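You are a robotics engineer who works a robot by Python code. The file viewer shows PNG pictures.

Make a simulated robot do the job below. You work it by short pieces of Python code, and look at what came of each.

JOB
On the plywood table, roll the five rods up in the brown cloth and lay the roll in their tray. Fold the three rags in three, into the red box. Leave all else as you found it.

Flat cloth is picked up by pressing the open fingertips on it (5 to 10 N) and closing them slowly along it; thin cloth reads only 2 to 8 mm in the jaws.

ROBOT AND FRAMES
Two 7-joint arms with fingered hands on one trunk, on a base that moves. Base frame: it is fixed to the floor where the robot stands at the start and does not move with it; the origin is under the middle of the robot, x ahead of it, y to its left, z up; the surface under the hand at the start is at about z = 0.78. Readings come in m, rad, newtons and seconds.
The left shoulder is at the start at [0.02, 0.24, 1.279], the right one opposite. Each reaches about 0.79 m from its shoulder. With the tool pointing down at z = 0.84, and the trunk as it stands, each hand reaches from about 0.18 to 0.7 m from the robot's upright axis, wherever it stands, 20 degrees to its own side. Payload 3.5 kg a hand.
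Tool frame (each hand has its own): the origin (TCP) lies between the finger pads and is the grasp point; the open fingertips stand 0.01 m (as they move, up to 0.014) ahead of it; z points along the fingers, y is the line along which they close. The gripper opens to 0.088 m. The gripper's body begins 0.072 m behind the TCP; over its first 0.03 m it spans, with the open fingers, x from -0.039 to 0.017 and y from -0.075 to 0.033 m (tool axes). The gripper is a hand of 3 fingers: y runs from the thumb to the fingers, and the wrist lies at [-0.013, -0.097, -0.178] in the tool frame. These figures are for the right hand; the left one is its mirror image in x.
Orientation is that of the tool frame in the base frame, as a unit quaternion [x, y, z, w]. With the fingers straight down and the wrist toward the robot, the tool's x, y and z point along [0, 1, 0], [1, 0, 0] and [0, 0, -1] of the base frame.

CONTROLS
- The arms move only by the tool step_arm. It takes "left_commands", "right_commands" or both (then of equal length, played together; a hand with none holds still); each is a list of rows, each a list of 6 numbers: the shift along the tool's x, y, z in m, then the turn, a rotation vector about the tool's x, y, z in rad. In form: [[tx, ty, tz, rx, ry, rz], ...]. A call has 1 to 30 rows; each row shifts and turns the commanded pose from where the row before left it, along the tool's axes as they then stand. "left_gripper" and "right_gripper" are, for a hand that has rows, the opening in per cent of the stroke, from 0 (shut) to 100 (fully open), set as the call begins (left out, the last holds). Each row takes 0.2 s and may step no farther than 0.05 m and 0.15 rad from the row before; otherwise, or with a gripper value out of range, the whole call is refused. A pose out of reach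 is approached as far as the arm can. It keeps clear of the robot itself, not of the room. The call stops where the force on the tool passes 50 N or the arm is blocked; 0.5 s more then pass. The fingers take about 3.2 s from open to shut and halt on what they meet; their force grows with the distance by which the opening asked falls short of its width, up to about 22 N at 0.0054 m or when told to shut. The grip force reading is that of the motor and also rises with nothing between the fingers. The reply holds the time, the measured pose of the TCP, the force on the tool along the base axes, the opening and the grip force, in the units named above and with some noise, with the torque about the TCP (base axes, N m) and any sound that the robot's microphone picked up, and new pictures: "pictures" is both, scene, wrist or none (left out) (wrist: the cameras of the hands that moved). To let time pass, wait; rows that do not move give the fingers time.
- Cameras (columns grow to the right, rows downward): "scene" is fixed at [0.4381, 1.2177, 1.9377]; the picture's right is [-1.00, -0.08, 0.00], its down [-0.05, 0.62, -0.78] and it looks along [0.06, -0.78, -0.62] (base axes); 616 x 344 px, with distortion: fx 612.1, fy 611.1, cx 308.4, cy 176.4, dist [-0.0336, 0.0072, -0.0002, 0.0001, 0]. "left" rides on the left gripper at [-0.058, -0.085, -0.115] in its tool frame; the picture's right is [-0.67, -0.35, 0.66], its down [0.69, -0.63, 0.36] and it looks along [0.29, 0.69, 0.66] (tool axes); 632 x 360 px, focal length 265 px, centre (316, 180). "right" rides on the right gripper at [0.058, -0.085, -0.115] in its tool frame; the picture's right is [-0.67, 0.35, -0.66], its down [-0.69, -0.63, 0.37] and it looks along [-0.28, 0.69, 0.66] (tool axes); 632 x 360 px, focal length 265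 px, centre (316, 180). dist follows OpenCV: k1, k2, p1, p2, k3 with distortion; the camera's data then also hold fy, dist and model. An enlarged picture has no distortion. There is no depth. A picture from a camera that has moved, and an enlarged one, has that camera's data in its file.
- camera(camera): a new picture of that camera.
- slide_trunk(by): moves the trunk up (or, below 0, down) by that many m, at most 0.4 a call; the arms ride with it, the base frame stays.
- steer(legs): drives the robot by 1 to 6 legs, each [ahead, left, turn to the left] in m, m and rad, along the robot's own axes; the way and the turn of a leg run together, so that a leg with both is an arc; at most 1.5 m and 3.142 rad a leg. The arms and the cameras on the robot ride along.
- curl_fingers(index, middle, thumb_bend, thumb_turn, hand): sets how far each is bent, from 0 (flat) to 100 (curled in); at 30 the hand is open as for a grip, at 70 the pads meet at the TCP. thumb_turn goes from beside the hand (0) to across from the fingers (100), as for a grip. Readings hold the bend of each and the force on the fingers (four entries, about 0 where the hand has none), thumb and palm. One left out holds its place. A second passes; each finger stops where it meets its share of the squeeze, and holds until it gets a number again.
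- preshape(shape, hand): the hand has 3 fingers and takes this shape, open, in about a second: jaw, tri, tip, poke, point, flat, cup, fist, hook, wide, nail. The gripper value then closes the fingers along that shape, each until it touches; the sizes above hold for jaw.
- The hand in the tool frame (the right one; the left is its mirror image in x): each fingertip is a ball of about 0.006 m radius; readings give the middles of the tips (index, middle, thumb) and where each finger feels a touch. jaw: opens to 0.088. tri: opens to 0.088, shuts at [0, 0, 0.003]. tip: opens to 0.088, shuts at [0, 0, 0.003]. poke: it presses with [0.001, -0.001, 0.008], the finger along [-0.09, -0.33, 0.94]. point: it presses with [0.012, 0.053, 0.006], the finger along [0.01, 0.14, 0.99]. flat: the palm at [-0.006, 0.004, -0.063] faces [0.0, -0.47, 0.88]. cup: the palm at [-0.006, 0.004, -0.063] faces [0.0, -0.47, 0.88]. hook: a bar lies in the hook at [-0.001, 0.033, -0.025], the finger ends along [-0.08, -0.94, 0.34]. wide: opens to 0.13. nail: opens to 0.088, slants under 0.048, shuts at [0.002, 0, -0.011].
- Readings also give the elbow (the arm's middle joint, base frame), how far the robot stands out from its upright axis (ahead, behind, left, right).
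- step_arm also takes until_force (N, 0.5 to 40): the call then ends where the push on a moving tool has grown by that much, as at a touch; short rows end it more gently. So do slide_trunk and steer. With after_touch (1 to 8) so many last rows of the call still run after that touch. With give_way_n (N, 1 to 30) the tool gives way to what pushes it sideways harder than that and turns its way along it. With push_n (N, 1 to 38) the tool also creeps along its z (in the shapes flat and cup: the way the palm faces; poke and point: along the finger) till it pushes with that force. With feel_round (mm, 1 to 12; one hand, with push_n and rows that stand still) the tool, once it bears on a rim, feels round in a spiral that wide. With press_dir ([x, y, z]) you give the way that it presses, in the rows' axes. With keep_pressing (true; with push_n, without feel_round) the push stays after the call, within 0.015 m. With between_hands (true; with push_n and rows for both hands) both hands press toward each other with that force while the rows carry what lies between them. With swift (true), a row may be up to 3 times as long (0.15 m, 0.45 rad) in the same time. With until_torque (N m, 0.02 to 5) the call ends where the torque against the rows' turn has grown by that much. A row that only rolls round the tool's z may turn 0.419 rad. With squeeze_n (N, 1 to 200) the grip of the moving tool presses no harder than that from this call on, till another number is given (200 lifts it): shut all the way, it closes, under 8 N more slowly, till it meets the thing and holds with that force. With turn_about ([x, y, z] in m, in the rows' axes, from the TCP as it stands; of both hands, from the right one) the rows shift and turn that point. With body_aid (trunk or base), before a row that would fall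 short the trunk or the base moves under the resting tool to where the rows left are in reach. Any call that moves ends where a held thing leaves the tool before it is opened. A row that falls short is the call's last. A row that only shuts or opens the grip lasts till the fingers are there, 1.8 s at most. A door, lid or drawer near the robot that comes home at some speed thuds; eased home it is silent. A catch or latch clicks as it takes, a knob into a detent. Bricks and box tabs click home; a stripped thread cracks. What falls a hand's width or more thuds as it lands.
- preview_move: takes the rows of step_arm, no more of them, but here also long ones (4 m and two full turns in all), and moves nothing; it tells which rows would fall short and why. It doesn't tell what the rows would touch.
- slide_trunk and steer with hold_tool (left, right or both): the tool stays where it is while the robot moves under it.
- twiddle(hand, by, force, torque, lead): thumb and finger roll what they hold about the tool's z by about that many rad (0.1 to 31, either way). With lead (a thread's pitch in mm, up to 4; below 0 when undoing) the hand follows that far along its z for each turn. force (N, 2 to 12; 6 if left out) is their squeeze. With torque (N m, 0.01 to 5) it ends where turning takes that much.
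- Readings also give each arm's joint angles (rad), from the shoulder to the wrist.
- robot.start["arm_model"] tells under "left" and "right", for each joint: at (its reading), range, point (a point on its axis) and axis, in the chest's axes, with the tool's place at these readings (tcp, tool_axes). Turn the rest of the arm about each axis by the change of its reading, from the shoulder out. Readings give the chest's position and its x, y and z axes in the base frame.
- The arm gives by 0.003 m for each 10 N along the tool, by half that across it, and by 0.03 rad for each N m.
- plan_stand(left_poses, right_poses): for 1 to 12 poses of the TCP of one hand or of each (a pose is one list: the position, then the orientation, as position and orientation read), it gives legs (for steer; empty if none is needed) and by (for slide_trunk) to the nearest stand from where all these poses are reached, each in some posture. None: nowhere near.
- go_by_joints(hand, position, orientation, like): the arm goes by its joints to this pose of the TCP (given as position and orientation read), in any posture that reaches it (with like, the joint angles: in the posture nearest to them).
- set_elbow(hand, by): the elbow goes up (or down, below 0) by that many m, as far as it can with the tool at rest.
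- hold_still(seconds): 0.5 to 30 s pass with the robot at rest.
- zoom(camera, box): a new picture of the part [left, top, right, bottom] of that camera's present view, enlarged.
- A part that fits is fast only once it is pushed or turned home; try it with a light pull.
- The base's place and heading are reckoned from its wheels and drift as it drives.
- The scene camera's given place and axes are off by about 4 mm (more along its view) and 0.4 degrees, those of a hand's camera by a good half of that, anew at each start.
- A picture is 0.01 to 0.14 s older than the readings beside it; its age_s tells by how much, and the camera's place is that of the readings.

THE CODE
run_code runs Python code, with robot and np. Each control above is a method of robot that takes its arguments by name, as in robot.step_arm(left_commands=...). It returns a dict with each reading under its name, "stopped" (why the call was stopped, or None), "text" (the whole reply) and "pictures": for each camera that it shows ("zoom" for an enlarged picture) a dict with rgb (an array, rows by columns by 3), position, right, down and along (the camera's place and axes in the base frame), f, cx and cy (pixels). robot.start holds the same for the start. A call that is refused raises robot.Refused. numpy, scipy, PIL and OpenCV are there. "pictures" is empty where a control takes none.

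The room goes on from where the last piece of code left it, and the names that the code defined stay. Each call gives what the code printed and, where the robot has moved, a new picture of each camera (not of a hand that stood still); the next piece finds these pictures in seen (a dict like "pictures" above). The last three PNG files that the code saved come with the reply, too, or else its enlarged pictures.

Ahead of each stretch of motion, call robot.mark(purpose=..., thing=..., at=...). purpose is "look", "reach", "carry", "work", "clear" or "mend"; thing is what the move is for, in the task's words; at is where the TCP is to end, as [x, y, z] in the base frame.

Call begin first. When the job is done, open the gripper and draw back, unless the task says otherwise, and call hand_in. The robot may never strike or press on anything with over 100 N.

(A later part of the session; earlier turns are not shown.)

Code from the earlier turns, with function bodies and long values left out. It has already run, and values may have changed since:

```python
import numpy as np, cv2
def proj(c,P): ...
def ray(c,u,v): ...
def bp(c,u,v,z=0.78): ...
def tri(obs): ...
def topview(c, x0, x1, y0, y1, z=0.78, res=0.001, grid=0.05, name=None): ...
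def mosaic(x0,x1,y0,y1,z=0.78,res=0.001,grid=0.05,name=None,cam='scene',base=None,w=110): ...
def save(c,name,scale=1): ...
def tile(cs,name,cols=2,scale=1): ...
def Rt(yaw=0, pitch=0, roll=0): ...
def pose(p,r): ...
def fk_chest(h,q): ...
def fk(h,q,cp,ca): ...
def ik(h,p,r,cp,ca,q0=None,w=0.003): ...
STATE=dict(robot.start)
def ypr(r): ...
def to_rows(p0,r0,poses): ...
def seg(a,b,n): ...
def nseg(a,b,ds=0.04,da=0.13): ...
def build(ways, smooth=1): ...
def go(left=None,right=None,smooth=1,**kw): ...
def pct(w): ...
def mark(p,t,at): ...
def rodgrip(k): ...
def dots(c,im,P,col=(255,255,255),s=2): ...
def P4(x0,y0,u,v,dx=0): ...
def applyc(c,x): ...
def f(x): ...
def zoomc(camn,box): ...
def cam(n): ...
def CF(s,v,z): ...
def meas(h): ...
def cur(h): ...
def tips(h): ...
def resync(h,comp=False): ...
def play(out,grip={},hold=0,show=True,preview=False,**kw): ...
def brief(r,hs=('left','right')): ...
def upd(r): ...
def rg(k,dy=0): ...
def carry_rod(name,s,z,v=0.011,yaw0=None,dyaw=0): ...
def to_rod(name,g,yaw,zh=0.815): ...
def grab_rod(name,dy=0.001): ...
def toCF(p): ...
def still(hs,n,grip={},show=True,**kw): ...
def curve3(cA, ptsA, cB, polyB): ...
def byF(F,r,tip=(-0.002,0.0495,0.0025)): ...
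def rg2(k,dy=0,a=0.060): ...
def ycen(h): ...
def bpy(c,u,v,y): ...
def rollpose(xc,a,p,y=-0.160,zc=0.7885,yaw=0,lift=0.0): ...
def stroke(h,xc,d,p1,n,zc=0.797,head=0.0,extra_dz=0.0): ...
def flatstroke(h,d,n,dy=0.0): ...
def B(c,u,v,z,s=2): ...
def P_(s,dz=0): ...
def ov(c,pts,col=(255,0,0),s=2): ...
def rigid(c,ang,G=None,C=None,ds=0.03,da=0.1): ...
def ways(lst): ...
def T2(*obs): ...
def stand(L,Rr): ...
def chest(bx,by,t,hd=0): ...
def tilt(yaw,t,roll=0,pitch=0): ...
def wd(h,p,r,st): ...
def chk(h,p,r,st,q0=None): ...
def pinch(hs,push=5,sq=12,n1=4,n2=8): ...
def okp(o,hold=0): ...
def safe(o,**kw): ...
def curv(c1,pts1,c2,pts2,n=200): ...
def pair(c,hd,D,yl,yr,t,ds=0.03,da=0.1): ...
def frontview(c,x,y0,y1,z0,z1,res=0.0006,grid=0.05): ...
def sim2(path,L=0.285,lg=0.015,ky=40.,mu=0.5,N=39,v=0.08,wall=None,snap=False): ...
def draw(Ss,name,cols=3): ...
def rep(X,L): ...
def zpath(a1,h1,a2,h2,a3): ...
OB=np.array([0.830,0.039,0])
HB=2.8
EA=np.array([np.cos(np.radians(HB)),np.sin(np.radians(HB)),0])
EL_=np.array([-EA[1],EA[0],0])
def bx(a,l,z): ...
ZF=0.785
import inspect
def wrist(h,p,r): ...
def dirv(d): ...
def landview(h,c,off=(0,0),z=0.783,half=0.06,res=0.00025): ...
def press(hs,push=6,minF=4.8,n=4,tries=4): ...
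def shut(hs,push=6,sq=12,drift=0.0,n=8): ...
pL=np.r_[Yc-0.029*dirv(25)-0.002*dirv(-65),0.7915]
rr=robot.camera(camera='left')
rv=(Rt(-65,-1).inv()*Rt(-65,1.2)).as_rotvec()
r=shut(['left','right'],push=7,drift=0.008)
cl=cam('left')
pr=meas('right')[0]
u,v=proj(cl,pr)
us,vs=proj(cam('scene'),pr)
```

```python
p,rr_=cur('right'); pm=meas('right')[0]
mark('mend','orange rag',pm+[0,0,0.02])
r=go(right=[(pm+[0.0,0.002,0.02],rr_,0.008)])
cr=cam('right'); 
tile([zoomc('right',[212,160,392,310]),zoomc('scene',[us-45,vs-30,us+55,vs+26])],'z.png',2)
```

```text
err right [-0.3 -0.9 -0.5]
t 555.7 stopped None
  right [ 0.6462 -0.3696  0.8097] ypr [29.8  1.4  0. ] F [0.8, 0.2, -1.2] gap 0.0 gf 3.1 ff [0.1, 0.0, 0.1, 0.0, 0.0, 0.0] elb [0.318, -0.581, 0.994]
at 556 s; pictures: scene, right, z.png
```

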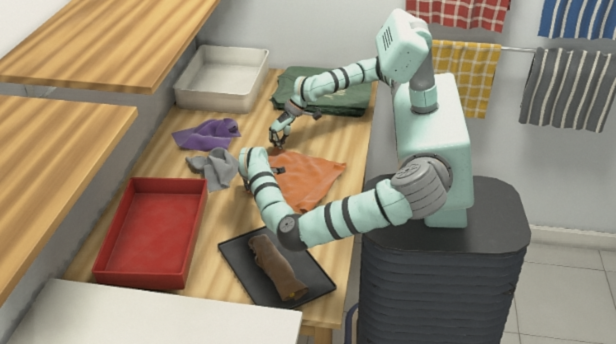

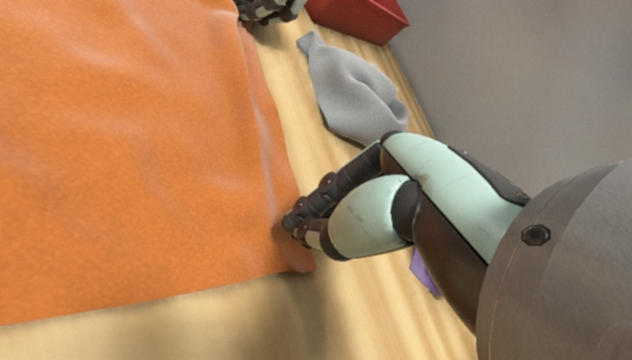

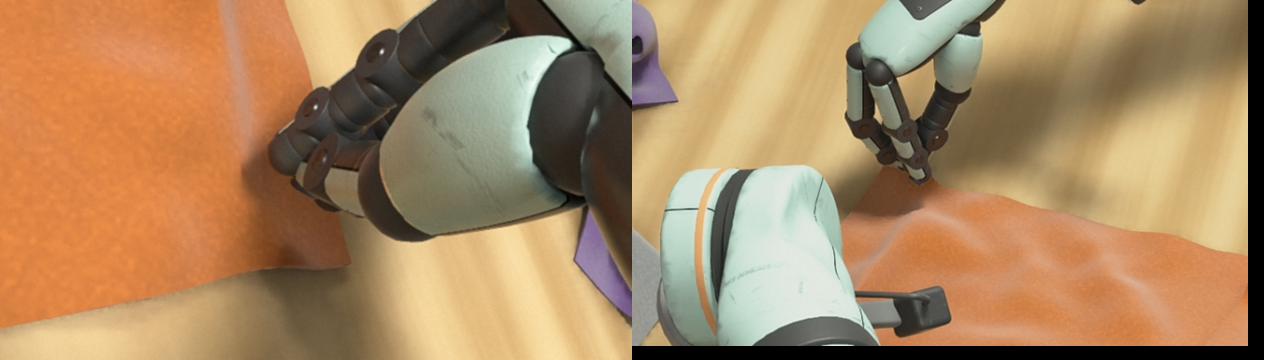

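```python
a=topview(cr,0.56,0.74,-0.44,-0.22,0.783,0.0003,0.02,'t.png')
print(bp(cr,315,272,0.783))
```

```text
[ 0.6649 -0.4006  0.783 ]
at 556 s; pictures: t.png
```

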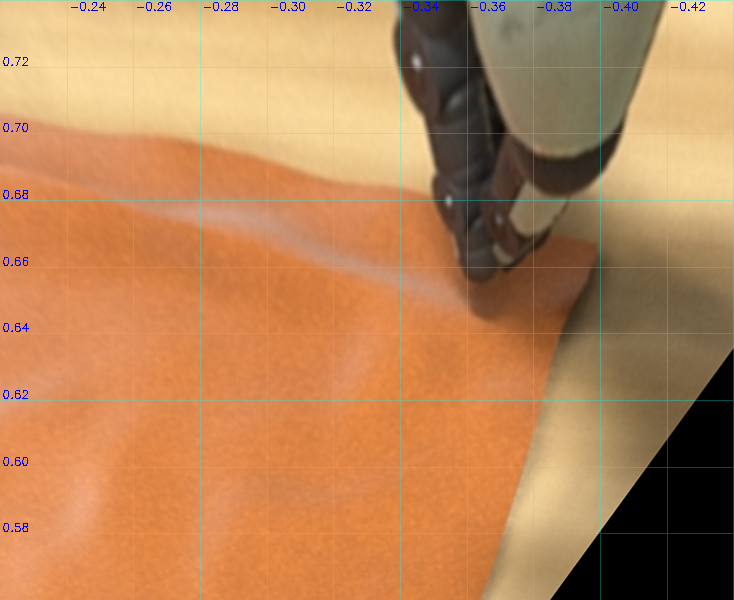

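```python
rR=Rt(12,1); pR=np.array([0.645,-0.3675,0.7912])
pl=meas('left')[0]; rl=cur('left')[1]
mark('mend','orange rag',pR)
r=safe(build({'left':[(pl+[-0.001,-0.003,0.008],rl,0.004),(pl+[-0.002,-0.008,0.010],rl)],'right':[(pR+[0,0,0.016],rR,0.01,0.07),(pR,rR,0.006)]}),grip={'right':pct(0.03)})
r=press(['right'],push=8,minF=6.5)
tile([zoomc('left',[240,160,420,310]),zoomc('right',[212,160,392,310])],'z.png',2)
print(tips('right'))
```

```text
8 rows; every row is in reach
  err left [ 1.6  3.4 -1.9]
  err right [-0.1 -1.1 11.2]
t 557.6 stopped stopped in row 6 (left hand): the held thing left the tool; the commanded pose is now the measured one
  left [ 0.7111 -0.1767  0.7969] ypr [-65.    1.3   0.2] F [0.7, -0.3, -0.5] gap 0.0 gf 2.9 ff [0.0, 0.0, 0.1, 0.1, 0.0, 0.0] elb [0.543, 0.175, 0.957]
  right [ 0.6449 -0.3686  0.8024] ypr [12.1  1.  -0.4] F [0.9, 0.2, 0.0] gap 0.0293 gf 0.0 ff [0.0, 0.1, 0.0, 0.1, 0.0, 0.1] elb [0.318, -0.574, 0.976]
  >> stopped in row 6 (left hand): the held thing left the tool; the commanded pose is now the measured one
  press 0 [0.7917] [0.23] [[0.0, 0.0, 0.1, 0.0, 0.0, 0.0]]
  press 1 [0.7905] [8.06] [[0.1, 0.0, 0.1, 0.0, 0.0, 0.0]]
[[ 0.6642 -0.3583  0.788 ]
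 [ 0.6668 -0.3728  0.7876]
 [ 0.6238 -0.3728  0.7888]]
at 560 s; pictures: scene, right, left, z.png
```

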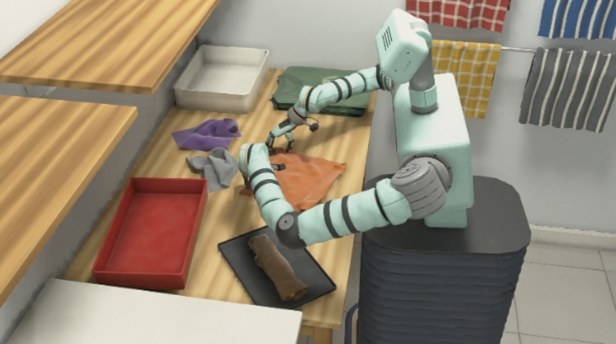

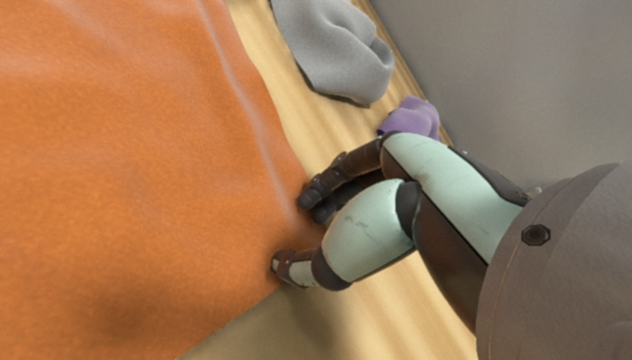

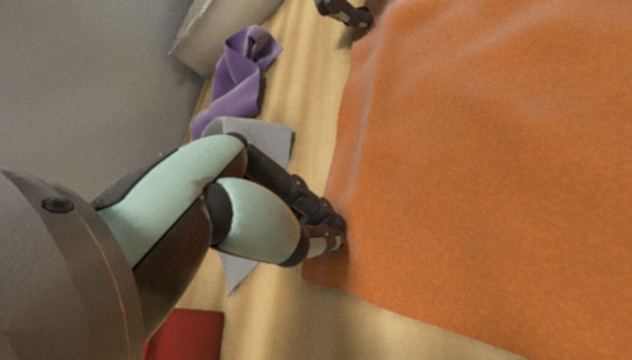

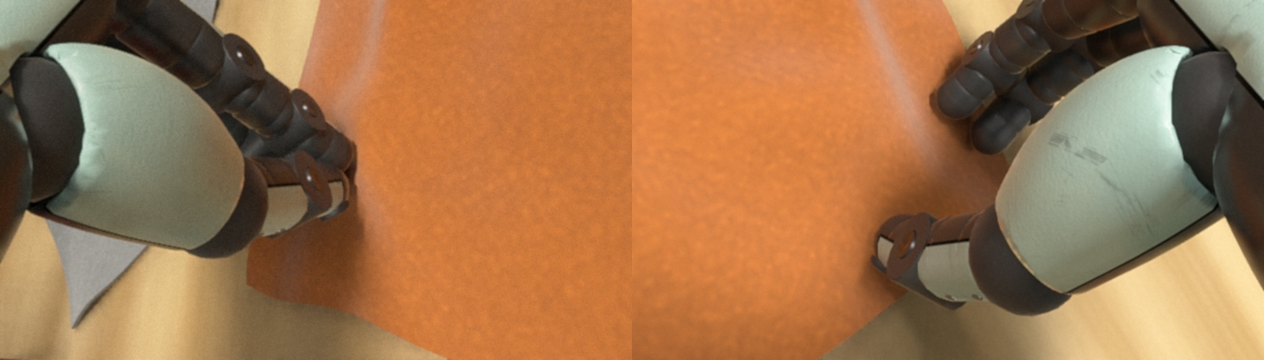

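```python
r=still('right',14,grip={'right':0},push_n=8,squeeze_n=7)
print(STATE['right_fingertips'],STATE['right_bend'])
tile([zoomc('right',[212,160,392,310]),zoomc('scene',[us-45,vs-30,us+55,vs+26])],'z.png',2)
```

```text
t 565.1 stopped None
  right [ 0.6451 -0.3681  0.7913] ypr [12.2  1.  -0.4] F [0.26, -1.43, 7.56] gap 0.0 gf 6.8 ff [0.0, 0.1, 0.1, 0.0, 0.0, 0.1] elb [0.317, -0.571, 0.968]
[[0.0059, 0.0024, 0.0037], [-0.0093, 0.0031, 0.0039], [0.0002, -0.0091, 0.0027]] [69.0, 70.0, 70.0, 100.0]
at 565 s; pictures: scene, right, z.png
```

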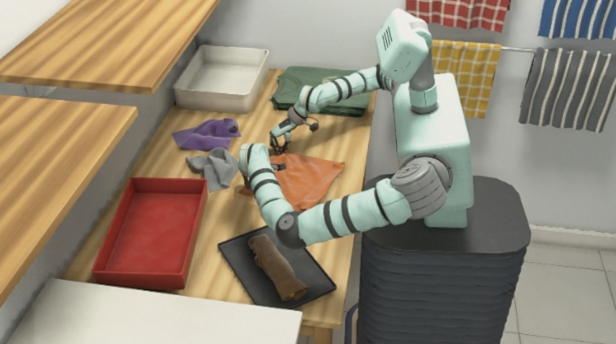

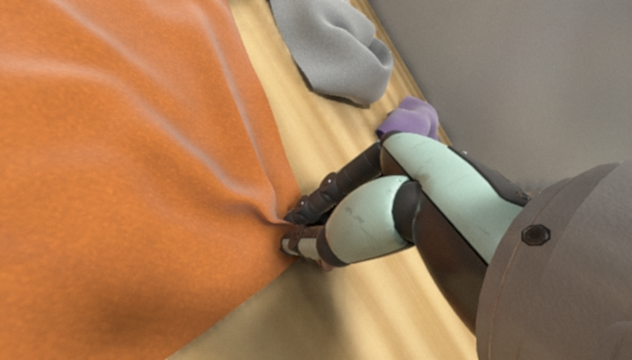

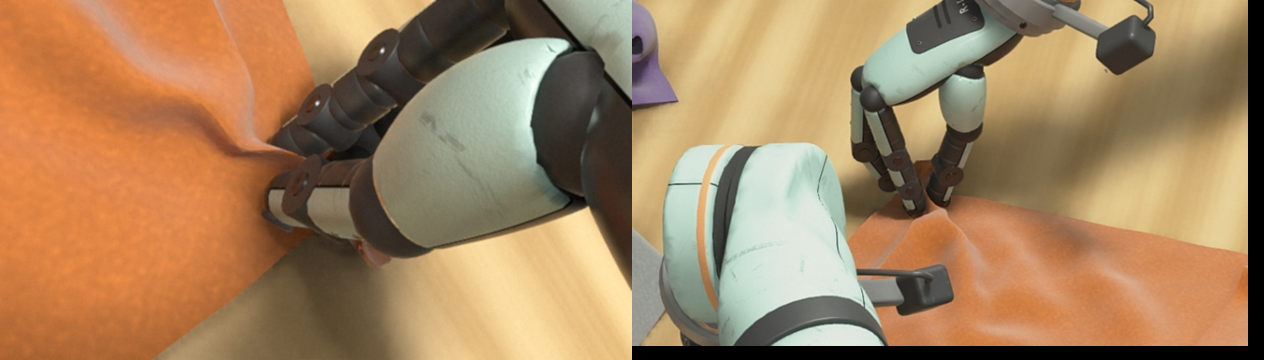

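```python
cl=cam('left');cr=cam('right')
a=topview(cl,0.62,0.78,-0.30,-0.09,0.783,0.0003,0.02)
u,v=proj(cam('scene'),np.array([0.71,-0.17,0.783]))
tile([a,zoomc('scene',[u-40,v-30,u+50,v+25])],'t.png',2)
```

```text
at 565 s; pictures: t.png
```

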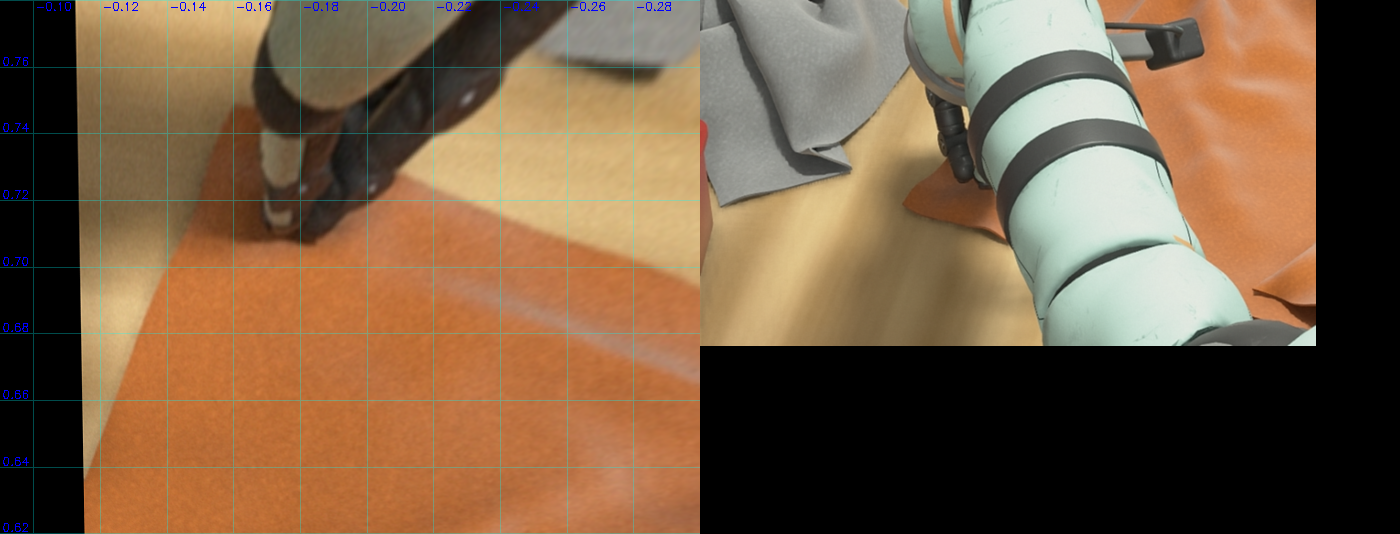

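```python
def sep(h):
    t=np.array(STATE[h+'_fingertips']); return round(float((t[0,1]+t[1,1])/2-t[2,1]),4)
def slowpinch(hs,push=8,n=12):
    hs=[hs] if isinstance(hs,str) else hs
    r=press(hs,push=push,minF=push-1.8)
    if r['stopped']: print(r['stopped']); return r
    r=still(hs,n,grip={h:0 for h in hs},push_n=push,squeeze_n=7)
    print('  sep',[sep(h) for h in hs]); return r
Yc=np.array([0.748,-0.160]); rL=Rt(-48,1); pL=np.r_[Yc-0.0275*dirv(-22)-0.0245*dirv(68),0.7908]
mark('mend','orange rag',pL)
r=safe(build({'left':[(pL+[0,0,0.014],rL,0.004,0.06),(pL,rL,0.006)]}),grip={'left':pct(0.03)})
r=slowpinch('left')
tile([zoomc('left',[240,160,420,310]),zoomc('right',[212,160,392,310])],'z.png',2)
```

```text
8 rows; every row is in reach
  err left [ 0.1 -0.6  0. ]
t 567.8 stopped None
  left [ 0.7134 -0.173   0.7908] ypr [-48.1   1.1  -0. ] F [0.1, 0.0, 2.1] gap 0.0301 gf 0.1 ff [0.0, 0.0, 0.0, 0.0, 0.0, 0.0] elb [0.538, 0.173, 0.948]
  press 0 [0.7908] [6.58] [[0.1, 0.0, 0.0, 0.1, 0.1, 0.1]]
t 573.1 stopped None
  left [ 0.7136 -0.1729  0.7909] ypr [-48.1   1.1  -0. ] F [-0.75, 0.28, 7.83] gap 0.0 gf 6.9 ff [0.0, 0.1, 0.1, 0.0, 0.0, 0.0] elb [0.538, 0.173, 0.948]
  sep [0.0115]
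at 573 s; pictures: scene, left, z.png
```

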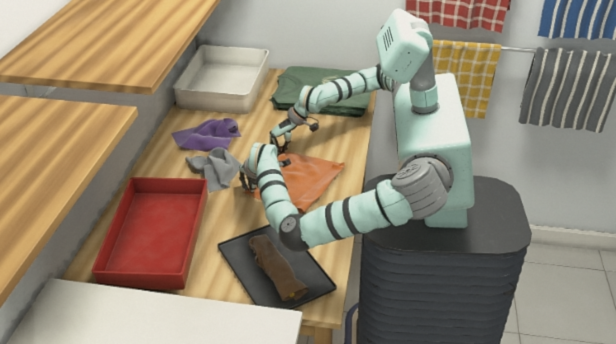

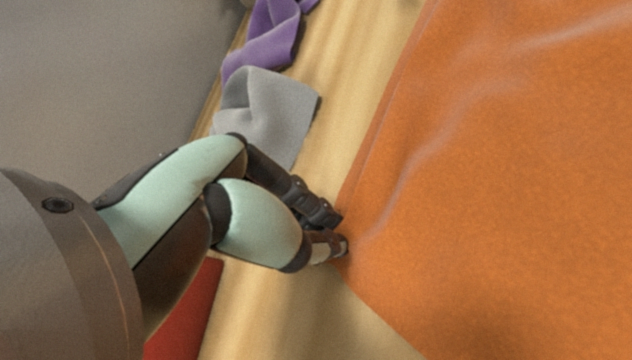

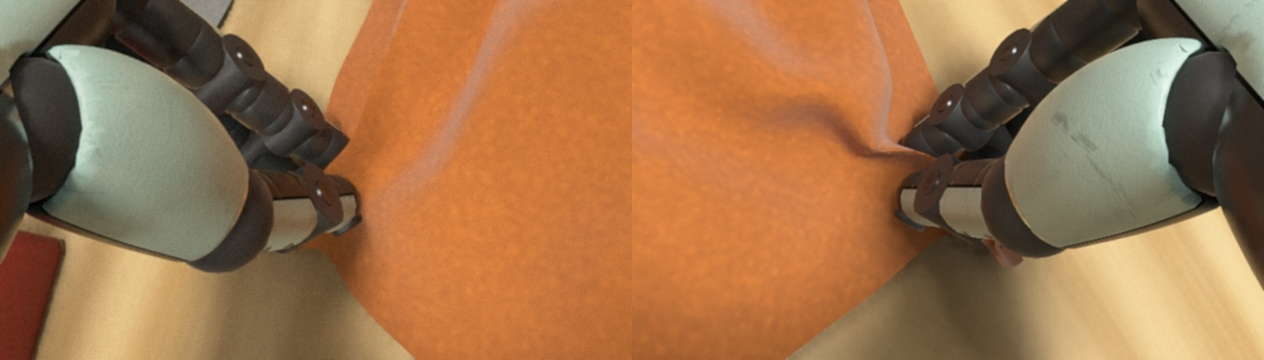

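```python
pl,pr=meas('left')[0],meas('right')[0]; c0=(pl+pr)/2; D0=np.linalg.norm(pl-pr); hd0=np.degrees(np.arctan2(*(pl-pr)[[1,0]]))-90
yl,yr=-48-hd0,12.2-hd0; print(c0,D0,hd0,yl,yr)
W=[pair(c0+[-0.003,0,0.016],hd0,D0-0.002,yl,yr,0,0.008),pair(c0+[-0.02,0.007,0.07],hd0+1,D0-0.003,yl,yr,3,0.02),pair([0.655,-0.25,0.97],-12,D0-0.003,yl-3,yr+3,14,0.03),pair([0.69,-0.215,1.12],-3,D0-0.003,yl-6,yr+6,27,0.03)]
for w in W: print([wrist(h,*w[h][:2]).round(3) for h in w])
mark('carry','orange rag',W[-1]['left'][0])
r=safe(build(ways(W)))
print(sep('left'),sep('right'))
cl=cam('left');cr=cam('right');cs=cam('scene')
u,v=proj(cs,np.array([0.69,-0.215,0.97]))
save(zoomc('scene',[u-110,v-75,u+110,v+75]),'z.png',1.5)
```

```text
[ 0.6792 -0.2706  0.7911] 0.20715877968360405 -19.397077576374983 -28.602922423625017 31.597077576374982
[array([ 0.655, -0.093,  0.985]), array([ 0.55 , -0.401,  0.985])]
[array([ 0.626, -0.084,  1.035]), array([ 0.527, -0.392,  1.035])]
[array([ 0.575, -0.065,  1.124]), array([ 0.509, -0.391,  1.125])]
[array([ 0.554, -0.04 ,  1.246]), array([ 0.539, -0.379,  1.247])]
16 rows; every row is in reach
  err left [-0.9 -0.1 -2.1]
  err right [ 0.6 -0.7 -1.5]
t 577.6 stopped None
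  left [ 0.6944 -0.1132  1.1179] ypr [-40.8  21.6  16.5] F [0.0, -0.3, 1.0] gap 0.0 gf 7.5 ff [0.0, 0.0, 0.0, 0.1, 0.1, 0.0] elb [0.577, 0.213, 1.113]
  right [ 0.6853 -0.3176  1.1185] ypr [ 37.6  21.2 -17. ] F [1.3, 0.8, -0.8] gap 0.0 gf 6.9 ff [0.1, 0.1, 0.0, 0.0, 0.0, 0.1] elb [0.373, -0.58, 1.124]
0.0111 0.0107
at 578 s; pictures: scene, right, left, z.png
```

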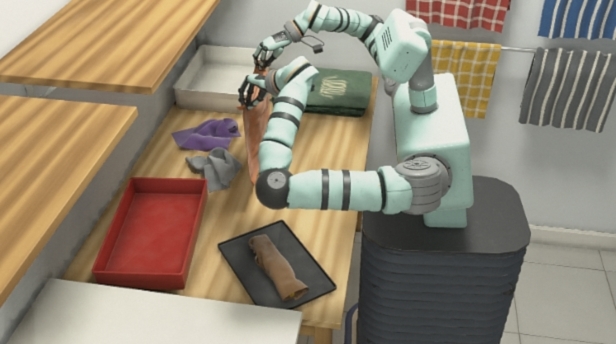

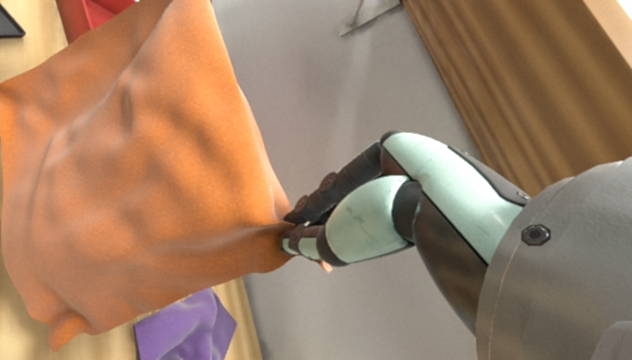

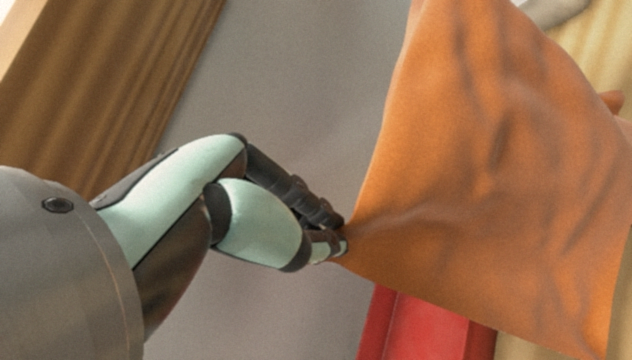

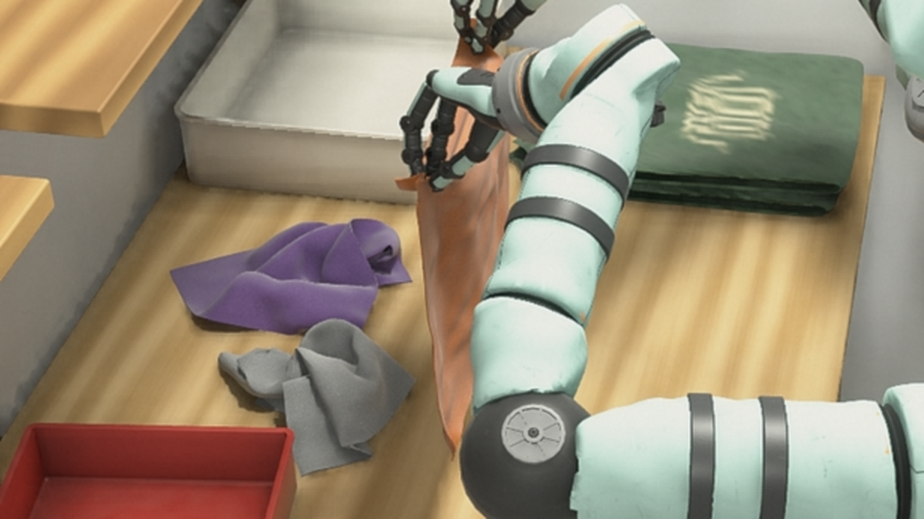

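```python
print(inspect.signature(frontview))
a=frontview(cr,0.685,-0.40,-0.03,0.78,1.16); b=frontview(cl,0.685,-0.40,-0.03,0.78,1.16)
tile([a,b],'t.png',2,1.5)
tile([zoomc('right',[0,280,130,360]),zoomc('left',[540,60,632,140]),zoomc('right',[0,40,130,130]),zoomc('left',[540,280,632,360])],'z.png',2)
```

```text
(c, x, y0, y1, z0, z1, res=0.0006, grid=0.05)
at 578 s; pictures: t.png, z.png
```

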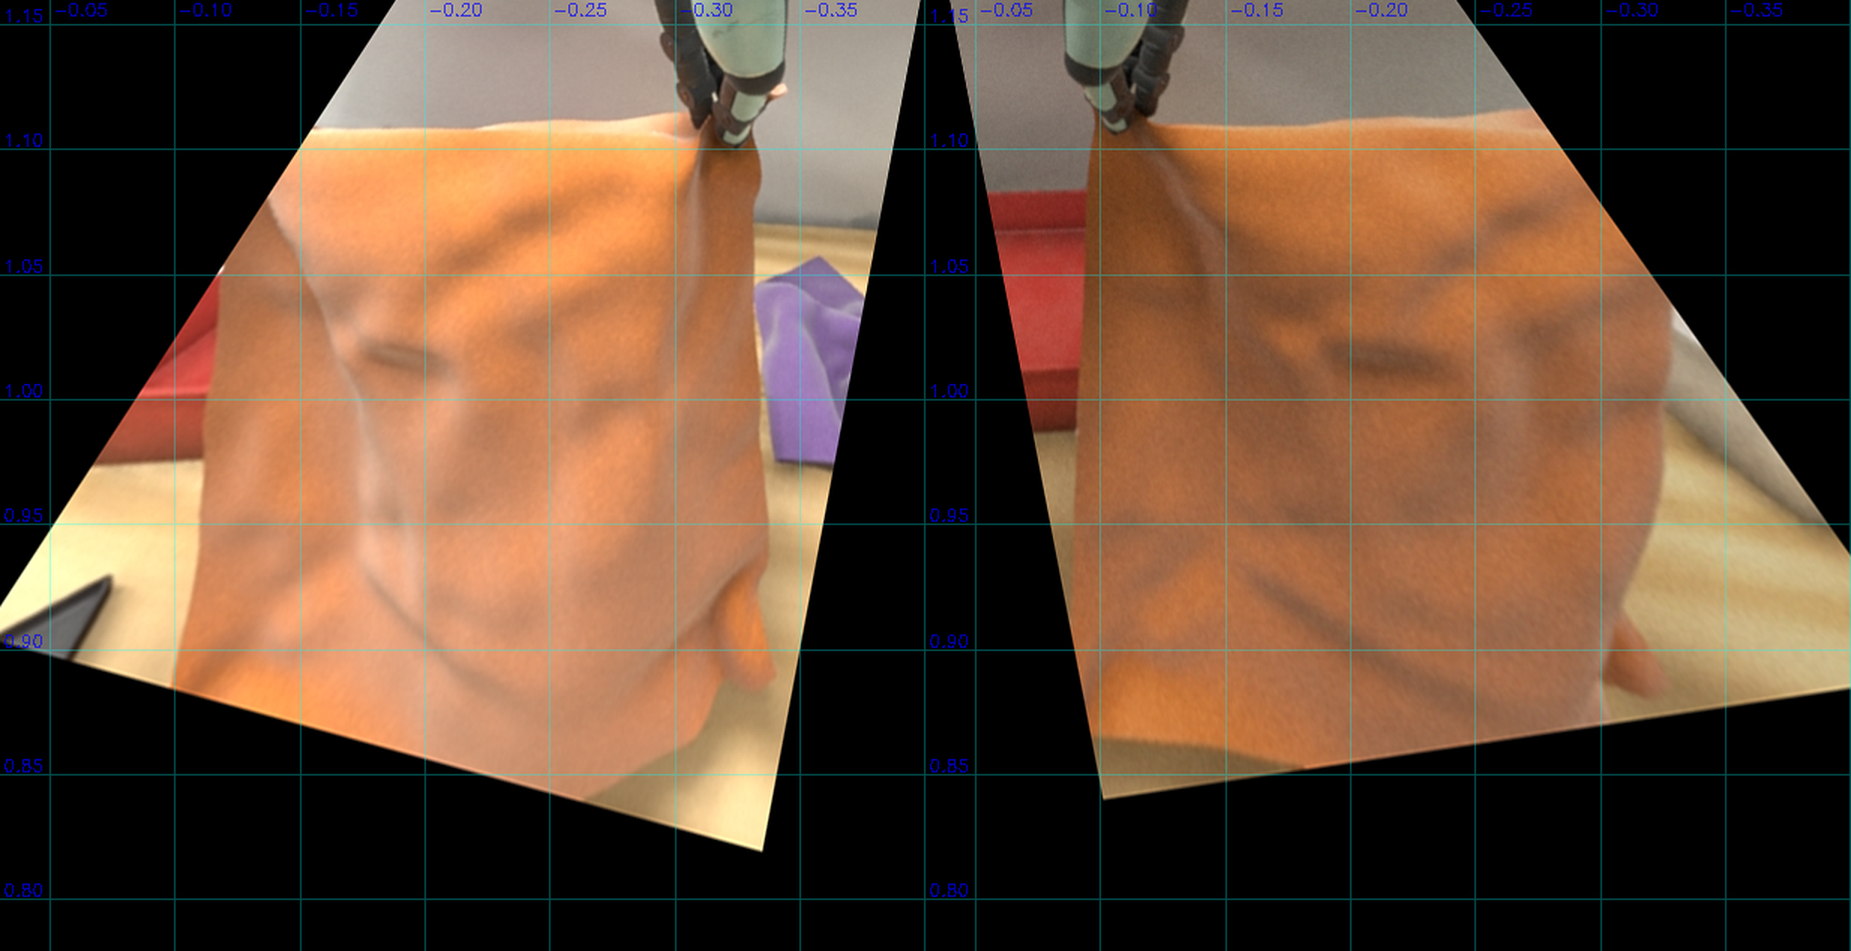

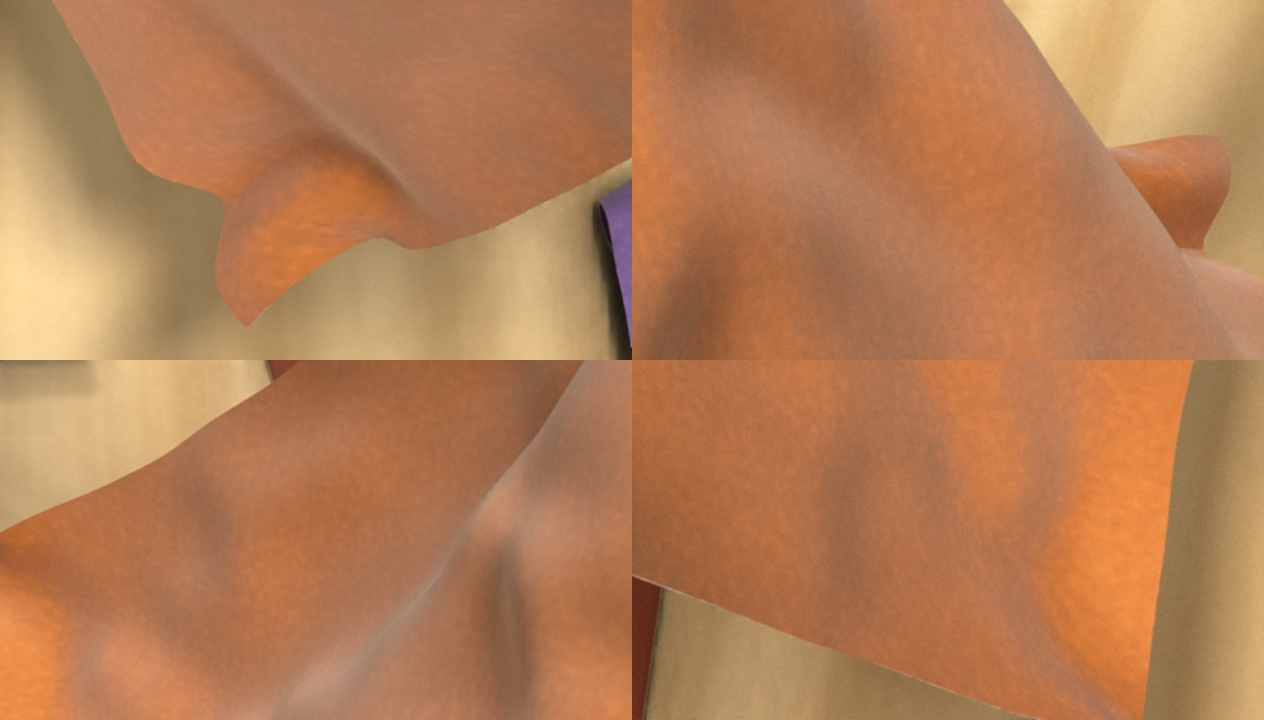

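```python
za=zoomc('right',[0,280,130,360]); zb=zoomc('left',[540,60,632,140]); zd=zoomc('left',[540,280,632,360])
for q in [(584,138),(597,165),(563,136),(575,240)]:
    print(q,tri([(za,248,326),(zb,*q)]))
print('notch',tri([(za,224,200),(zb,572,248)]))
print('side',tri([(za,383,238),(zb,480,150)]))
zs=zoomc('scene',[u-40,v+10,u+30,v+70]); save(zs,'z.png',1)
```

```text
(584, 138) (array([ 0.697 , -0.3449,  0.8661]), [np.float64(0.0004), np.float64(0.0004)])
(597, 165) (array([ 0.7012, -0.3458,  0.8546]), [np.float64(0.0018), np.float64(0.0018)])
(563, 136) (array([ 0.6976, -0.3448,  0.8683]), [np.float64(0.0012), np.float64(0.0012)])
(575, 240) (array([ 0.7179, -0.3487,  0.8228]), [np.float64(0.0013), np.float64(0.0013)])
notch (array([ 0.7004, -0.3216,  0.8589]), [np.float64(0.0005), np.float64(0.0005)])
side (array([ 0.709 , -0.3389,  0.8816]), [np.float64(0.0024), np.float64(0.0024)])
at 578 s; pictures: z.png
```

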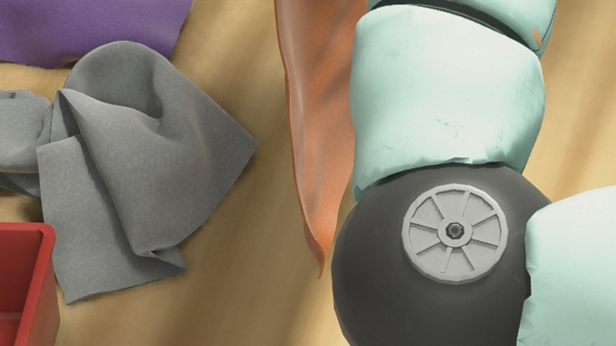

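```python
A0=0.055; DD=D0-0.003
W=[pair([0.76,-0.12,1.152],0,DD,yl-6,yr+6,33,0.03),pair(bx(A0,0,1.16),HB,DD,yl-6,yr+6,36,0.025)]
for w in W: print([wrist(h,*w[h][:2]).round(3) for h in w])
print(HB,ZF)
mark('carry','orange rag',W[-1]['left'][0])
r=safe(build(ways(W)))
print(sep('left'),sep('right'))
cl=cam('left');cr=cam('right');cs=cam('scene')
u,v=proj(cs,bx(A0,0,0.95))
save(zoomc('scene',[u-110,v-75,u+110,v+75]),'z.png',1.5)
```

```text
[array([0.602, 0.048, 1.262]), array([ 0.605, -0.292,  1.264])]
[array([0.714, 0.201, 1.261]), array([ 0.733, -0.138,  1.263])]
2.8 0.785
14 rows; every row is in reach
  err left [ 0.1 -0.1 -1.5]
  err right [ 0.8 -0.5 -2.1]
t 582.1 stopped None
  left [0.88   0.1435 1.1585] ypr [-37.4  29.   22.2] F [-0.6, 0.3, -0.7] gap 0.0 gf 7.4 ff [0.0, 0.1, 0.0, 0.0, 0.0, 0.1] elb [0.532, 0.337, 1.082]
  right [ 0.8907 -0.0608  1.1579] ypr [ 46.5  27.7 -24. ] F [0.5, -0.2, -1.4] gap 0.0 gf 6.7 ff [0.0, 0.0, 0.1, 0.1, 0.0, 0.1] elb [0.578, -0.336, 1.12]
0.0111 0.0107
at 583 s; pictures: scene, right, left, z.png
```

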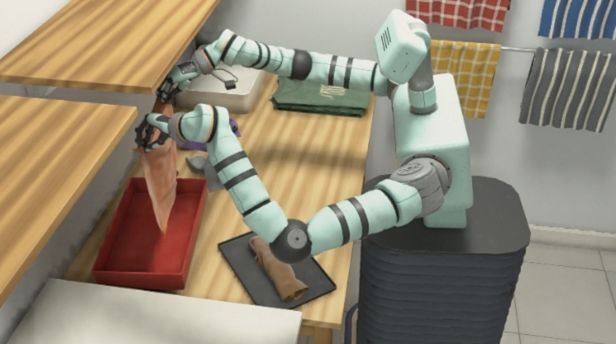

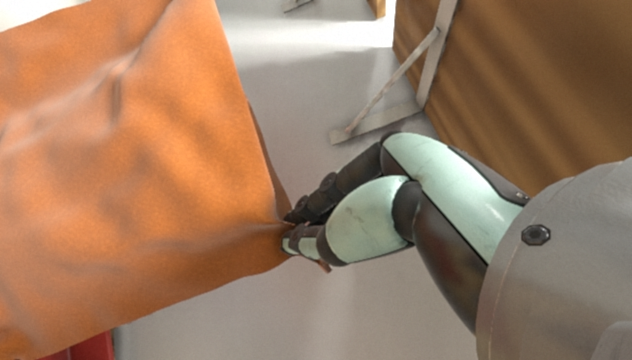

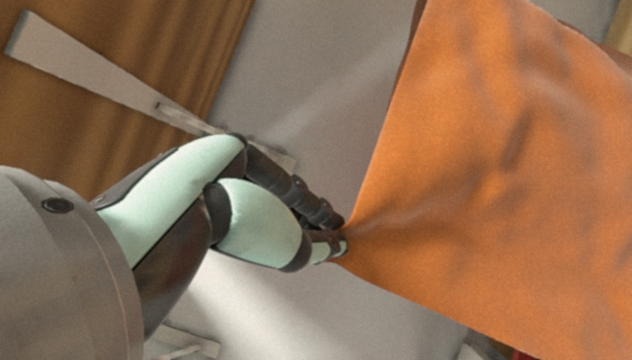

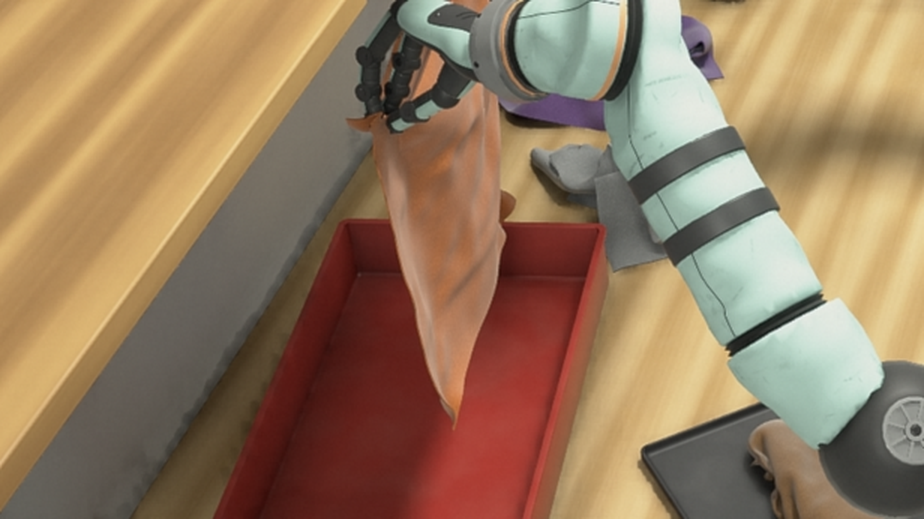

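```python
zs=zoomc('scene',[u-110,v-75,u+110,v+75])
def tobox(p): p=np.array(p)-OB; return np.array([p@EA,p@EL_,p[2]+OB[2]]).round(3)
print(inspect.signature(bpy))
for y in (0.155,0.165,0.175): print('O1',tobox(bpy(zs,455/1.5,430/1.5,y)))
for y in (-0.07,-0.085): print('X',tobox(bpy(zs,515/1.5,200/1.5,y)),tobox(bpy(zs,505/1.5,240/1.5,y+0.025)))
print('mid',tobox(bpy(zs,487/1.5,315/1.5,0.04)))
import time
for L,path in [(0.275,[(0,0.287),(0.012,0.263),(0.103,0.196),(-0.025,0.108),(0.076,0.014)])]:
    S=sim2(path,L); print(rep(S[-1],L))
```

```text
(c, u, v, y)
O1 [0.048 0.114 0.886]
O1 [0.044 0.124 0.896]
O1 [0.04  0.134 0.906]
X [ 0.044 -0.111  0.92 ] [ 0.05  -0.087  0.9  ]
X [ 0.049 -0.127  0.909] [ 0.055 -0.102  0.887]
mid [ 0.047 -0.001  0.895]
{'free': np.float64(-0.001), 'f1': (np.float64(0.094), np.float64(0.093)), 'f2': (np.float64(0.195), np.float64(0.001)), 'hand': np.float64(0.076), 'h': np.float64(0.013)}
at 584 s; pictures: 887_zoom.png
```

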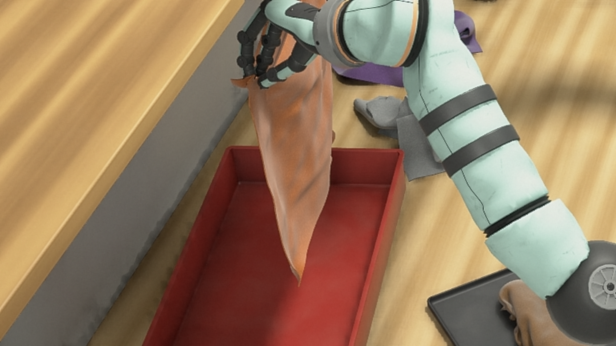

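```python
path=[(0,0.283),(0.012,0.258),(0.103,0.190),(-0.028,0.106),(0.072,0.014)]
S=sim2(path,0.27); print(rep(S[-1],0.27))
mark('work','orange rag',bx(A0,0,1.07))
r=upd(robot.slide_trunk(by=-0.088)); brief(r); resync('left'); resync('right')
print(tobox(meas('left')[0]),tobox(meas('right')[0]))
def zw(path,tl,D,yl,yr,A,zf,ds=0.02,lc=0.0): return [pair(bx(A+a,lc,zf+h),HB,D,yl,yr,t,ds) for (a,h),t in zip(path,tl)]
W=zw(path[1:],[36,36,28,22],DD,yl-6,yr+6,A0,ZF)
o=build(ways(W)); okp(o)
```

```text
{'free': np.float64(-0.002), 'f1': (np.float64(0.092), np.float64(0.09)), 'f2': (np.float64(0.192), np.float64(-0.002)), 'hand': np.float64(0.072), 'h': np.float64(0.012)}
t 585.9 stopped None
  left [0.8776 0.144  1.0742] ypr [-37.3  29.2  22.2] F [0.8, 0.8, -0.4] gap 0.0 gf 6.7 ff [0.1, 0.0, 0.0, 0.0, 0.0, 0.0] elb [0.556, 0.365, 0.997]
  right [ 0.8877 -0.0604  1.0729] ypr [ 46.5  27.8 -23.9] F [2.0, -0.3, -1.9] gap 0.0 gf 6.7 ff [0.0, 0.0, 0.0, 0.0, 0.0, 0.0] elb [0.622, -0.333, 0.995]
[0.053 0.103 1.074] [ 0.053 -0.102  1.073]
23 rows; every row is in reach
at 586 s; pictures: scene, right, left
```

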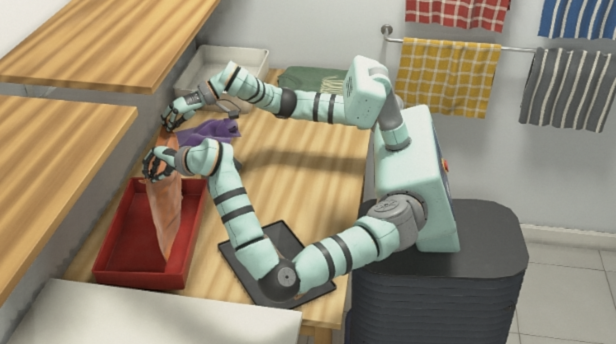

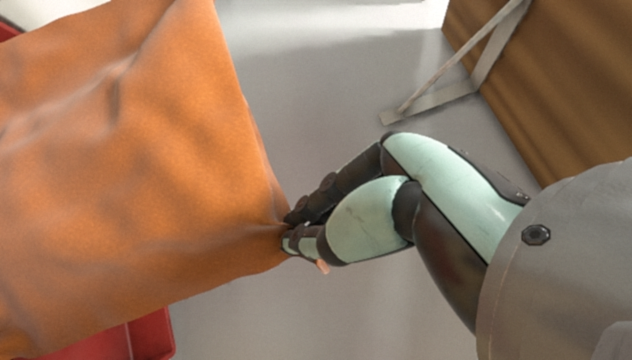

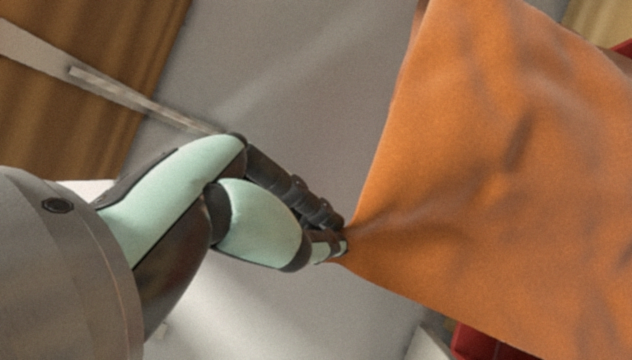

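```python
path=[(0,0.283),(0.012,0.256),(0.110,0.183),(-0.028,0.100),(0.072,0.014)]
S=sim2(path,0.27); print(rep(S[-1],0.27))
W=zw(path[1:3],[36,36],DD,yl-6,yr+6,A0,ZF,0.018)
mark('work','orange rag',W[-1]['left'][0])
r=safe(build(ways(W)))
u,v=proj(cam('scene'),bx(0.1,0,0.84))
zs=zoomc('scene',[u-75,v-55,u+75,v+55])
cl=cam('left');cr=cam('right')
save(zs,'z.png',1.5)
```

```text
{'free': np.float64(-0.002), 'f1': (np.float64(0.099), np.float64(0.092)), 'f2': (np.float64(0.192), np.float64(0.001)), 'hand': np.float64(0.072), 'h': np.float64(0.011)}
10 rows; every row is in reach
  err left [ 2.8 -0.6 -2.8]
  err right [ 2.3 -1.1 -2.8]
t 588.9 stopped None
  left [0.9926 0.1484 0.9652] ypr [-37.7  29.   22. ] F [0.4, -1.6, 0.5] gap 0.0 gf 7.1 ff [0.0, 0.0, 0.0, 0.0, 0.1, 0.0] elb [0.585, 0.314, 0.948]
  right [ 1.0021 -0.056   0.9652] ypr [ 46.4  27.6 -23.8] F [0.8, -0.1, -0.5] gap 0.0 gf 7.4 ff [0.0, 0.0, 0.1, 0.1, 0.0, 0.1] elb [0.624, -0.291, 0.968]
at 589 s; pictures: scene, right, left, z.png
```

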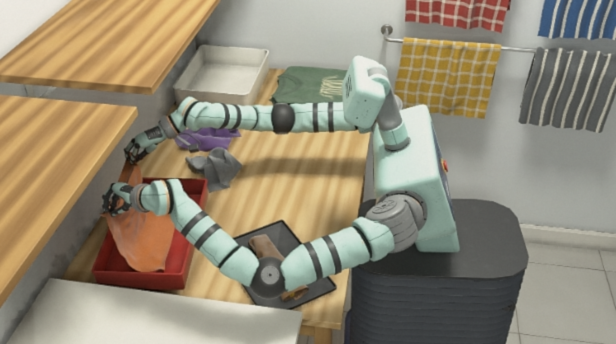

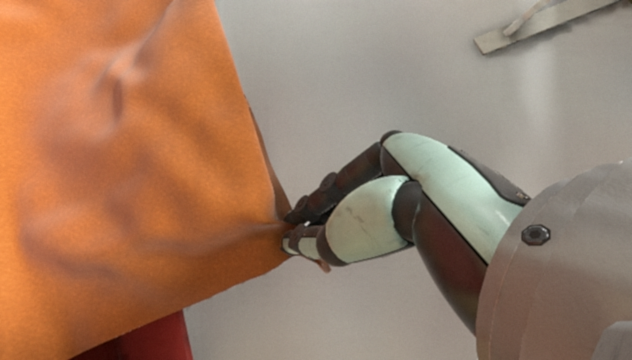

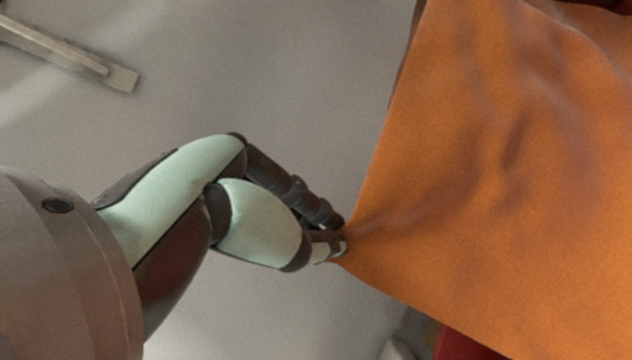

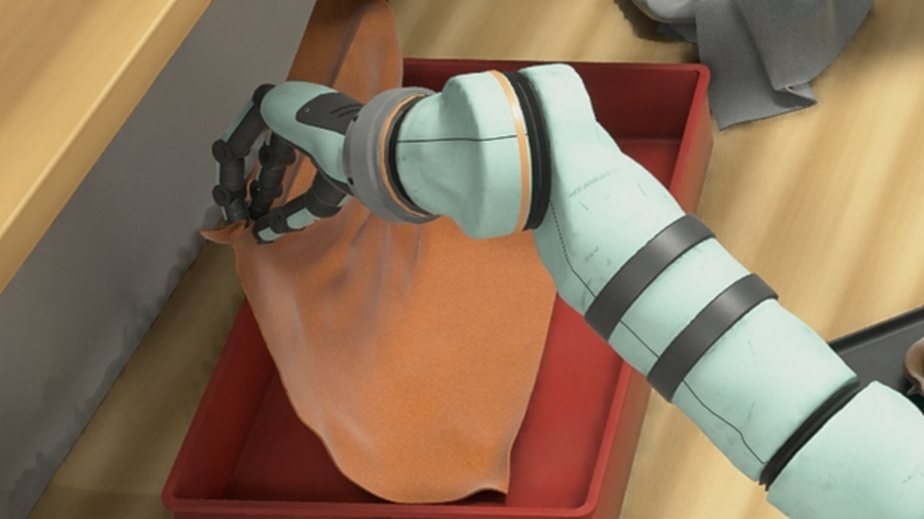

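```python
for q in [(507,493),(512,440),(555,295),(420,503),(350,480)]: print(q,tobox(bp(zs,q[0]/1.5,q[1]/1.5,0.788)))
```

```text
(507, 493) [0.057 0.127 0.788]
(512, 440) [0.063 0.087 0.788]
(555, 295) [ 0.063 -0.03   0.788]
(420, 503) [0.102 0.136 0.788]
(350, 480) [0.144 0.12  0.788]
at 589 s; pictures: none, as the robot has not moved
```

```python
W=zw([(-0.027,0.099),(0.077,0.019)],[28,22],DD,yl-6,yr+6,A0,ZF,0.018)
mark('work','orange rag',W[-1]['left'][0])
r=safe(build(ways(W)))
zs=zoomc('scene',[u-75,v-55,u+75,v+55])
cl=cam('left');cr=cam('right')
save(zs,'z.png',1.5); tile([cl,cr],'lr.png',1,2)
```

```text
17 rows; every row is in reach
  err left [-0.6  1.  -0.9]
  err right [ 0.4 -0.1 -0.2]
t 593.1 stopped None
  left [0.9563 0.1484 0.8031] ypr [-34.  18.  13.] F [0.7, -0.6, 1.6] gap 0.0 gf 7.6 ff [0.1, 0.1, 0.0, 0.0, 0.0, 0.0] elb [0.56, 0.327, 0.886]
  right [ 0.9672 -0.0566  0.8038] ypr [ 42.6  17.2 -14.2] F [1.7, 0.4, -0.9] gap 0.0 gf 6.9 ff [0.0, 0.0, 0.0, 0.1, 0.0, 0.0] elb [0.608, -0.301, 0.894]
at 593 s; pictures: scene, right, left, z.png, lr.png
```

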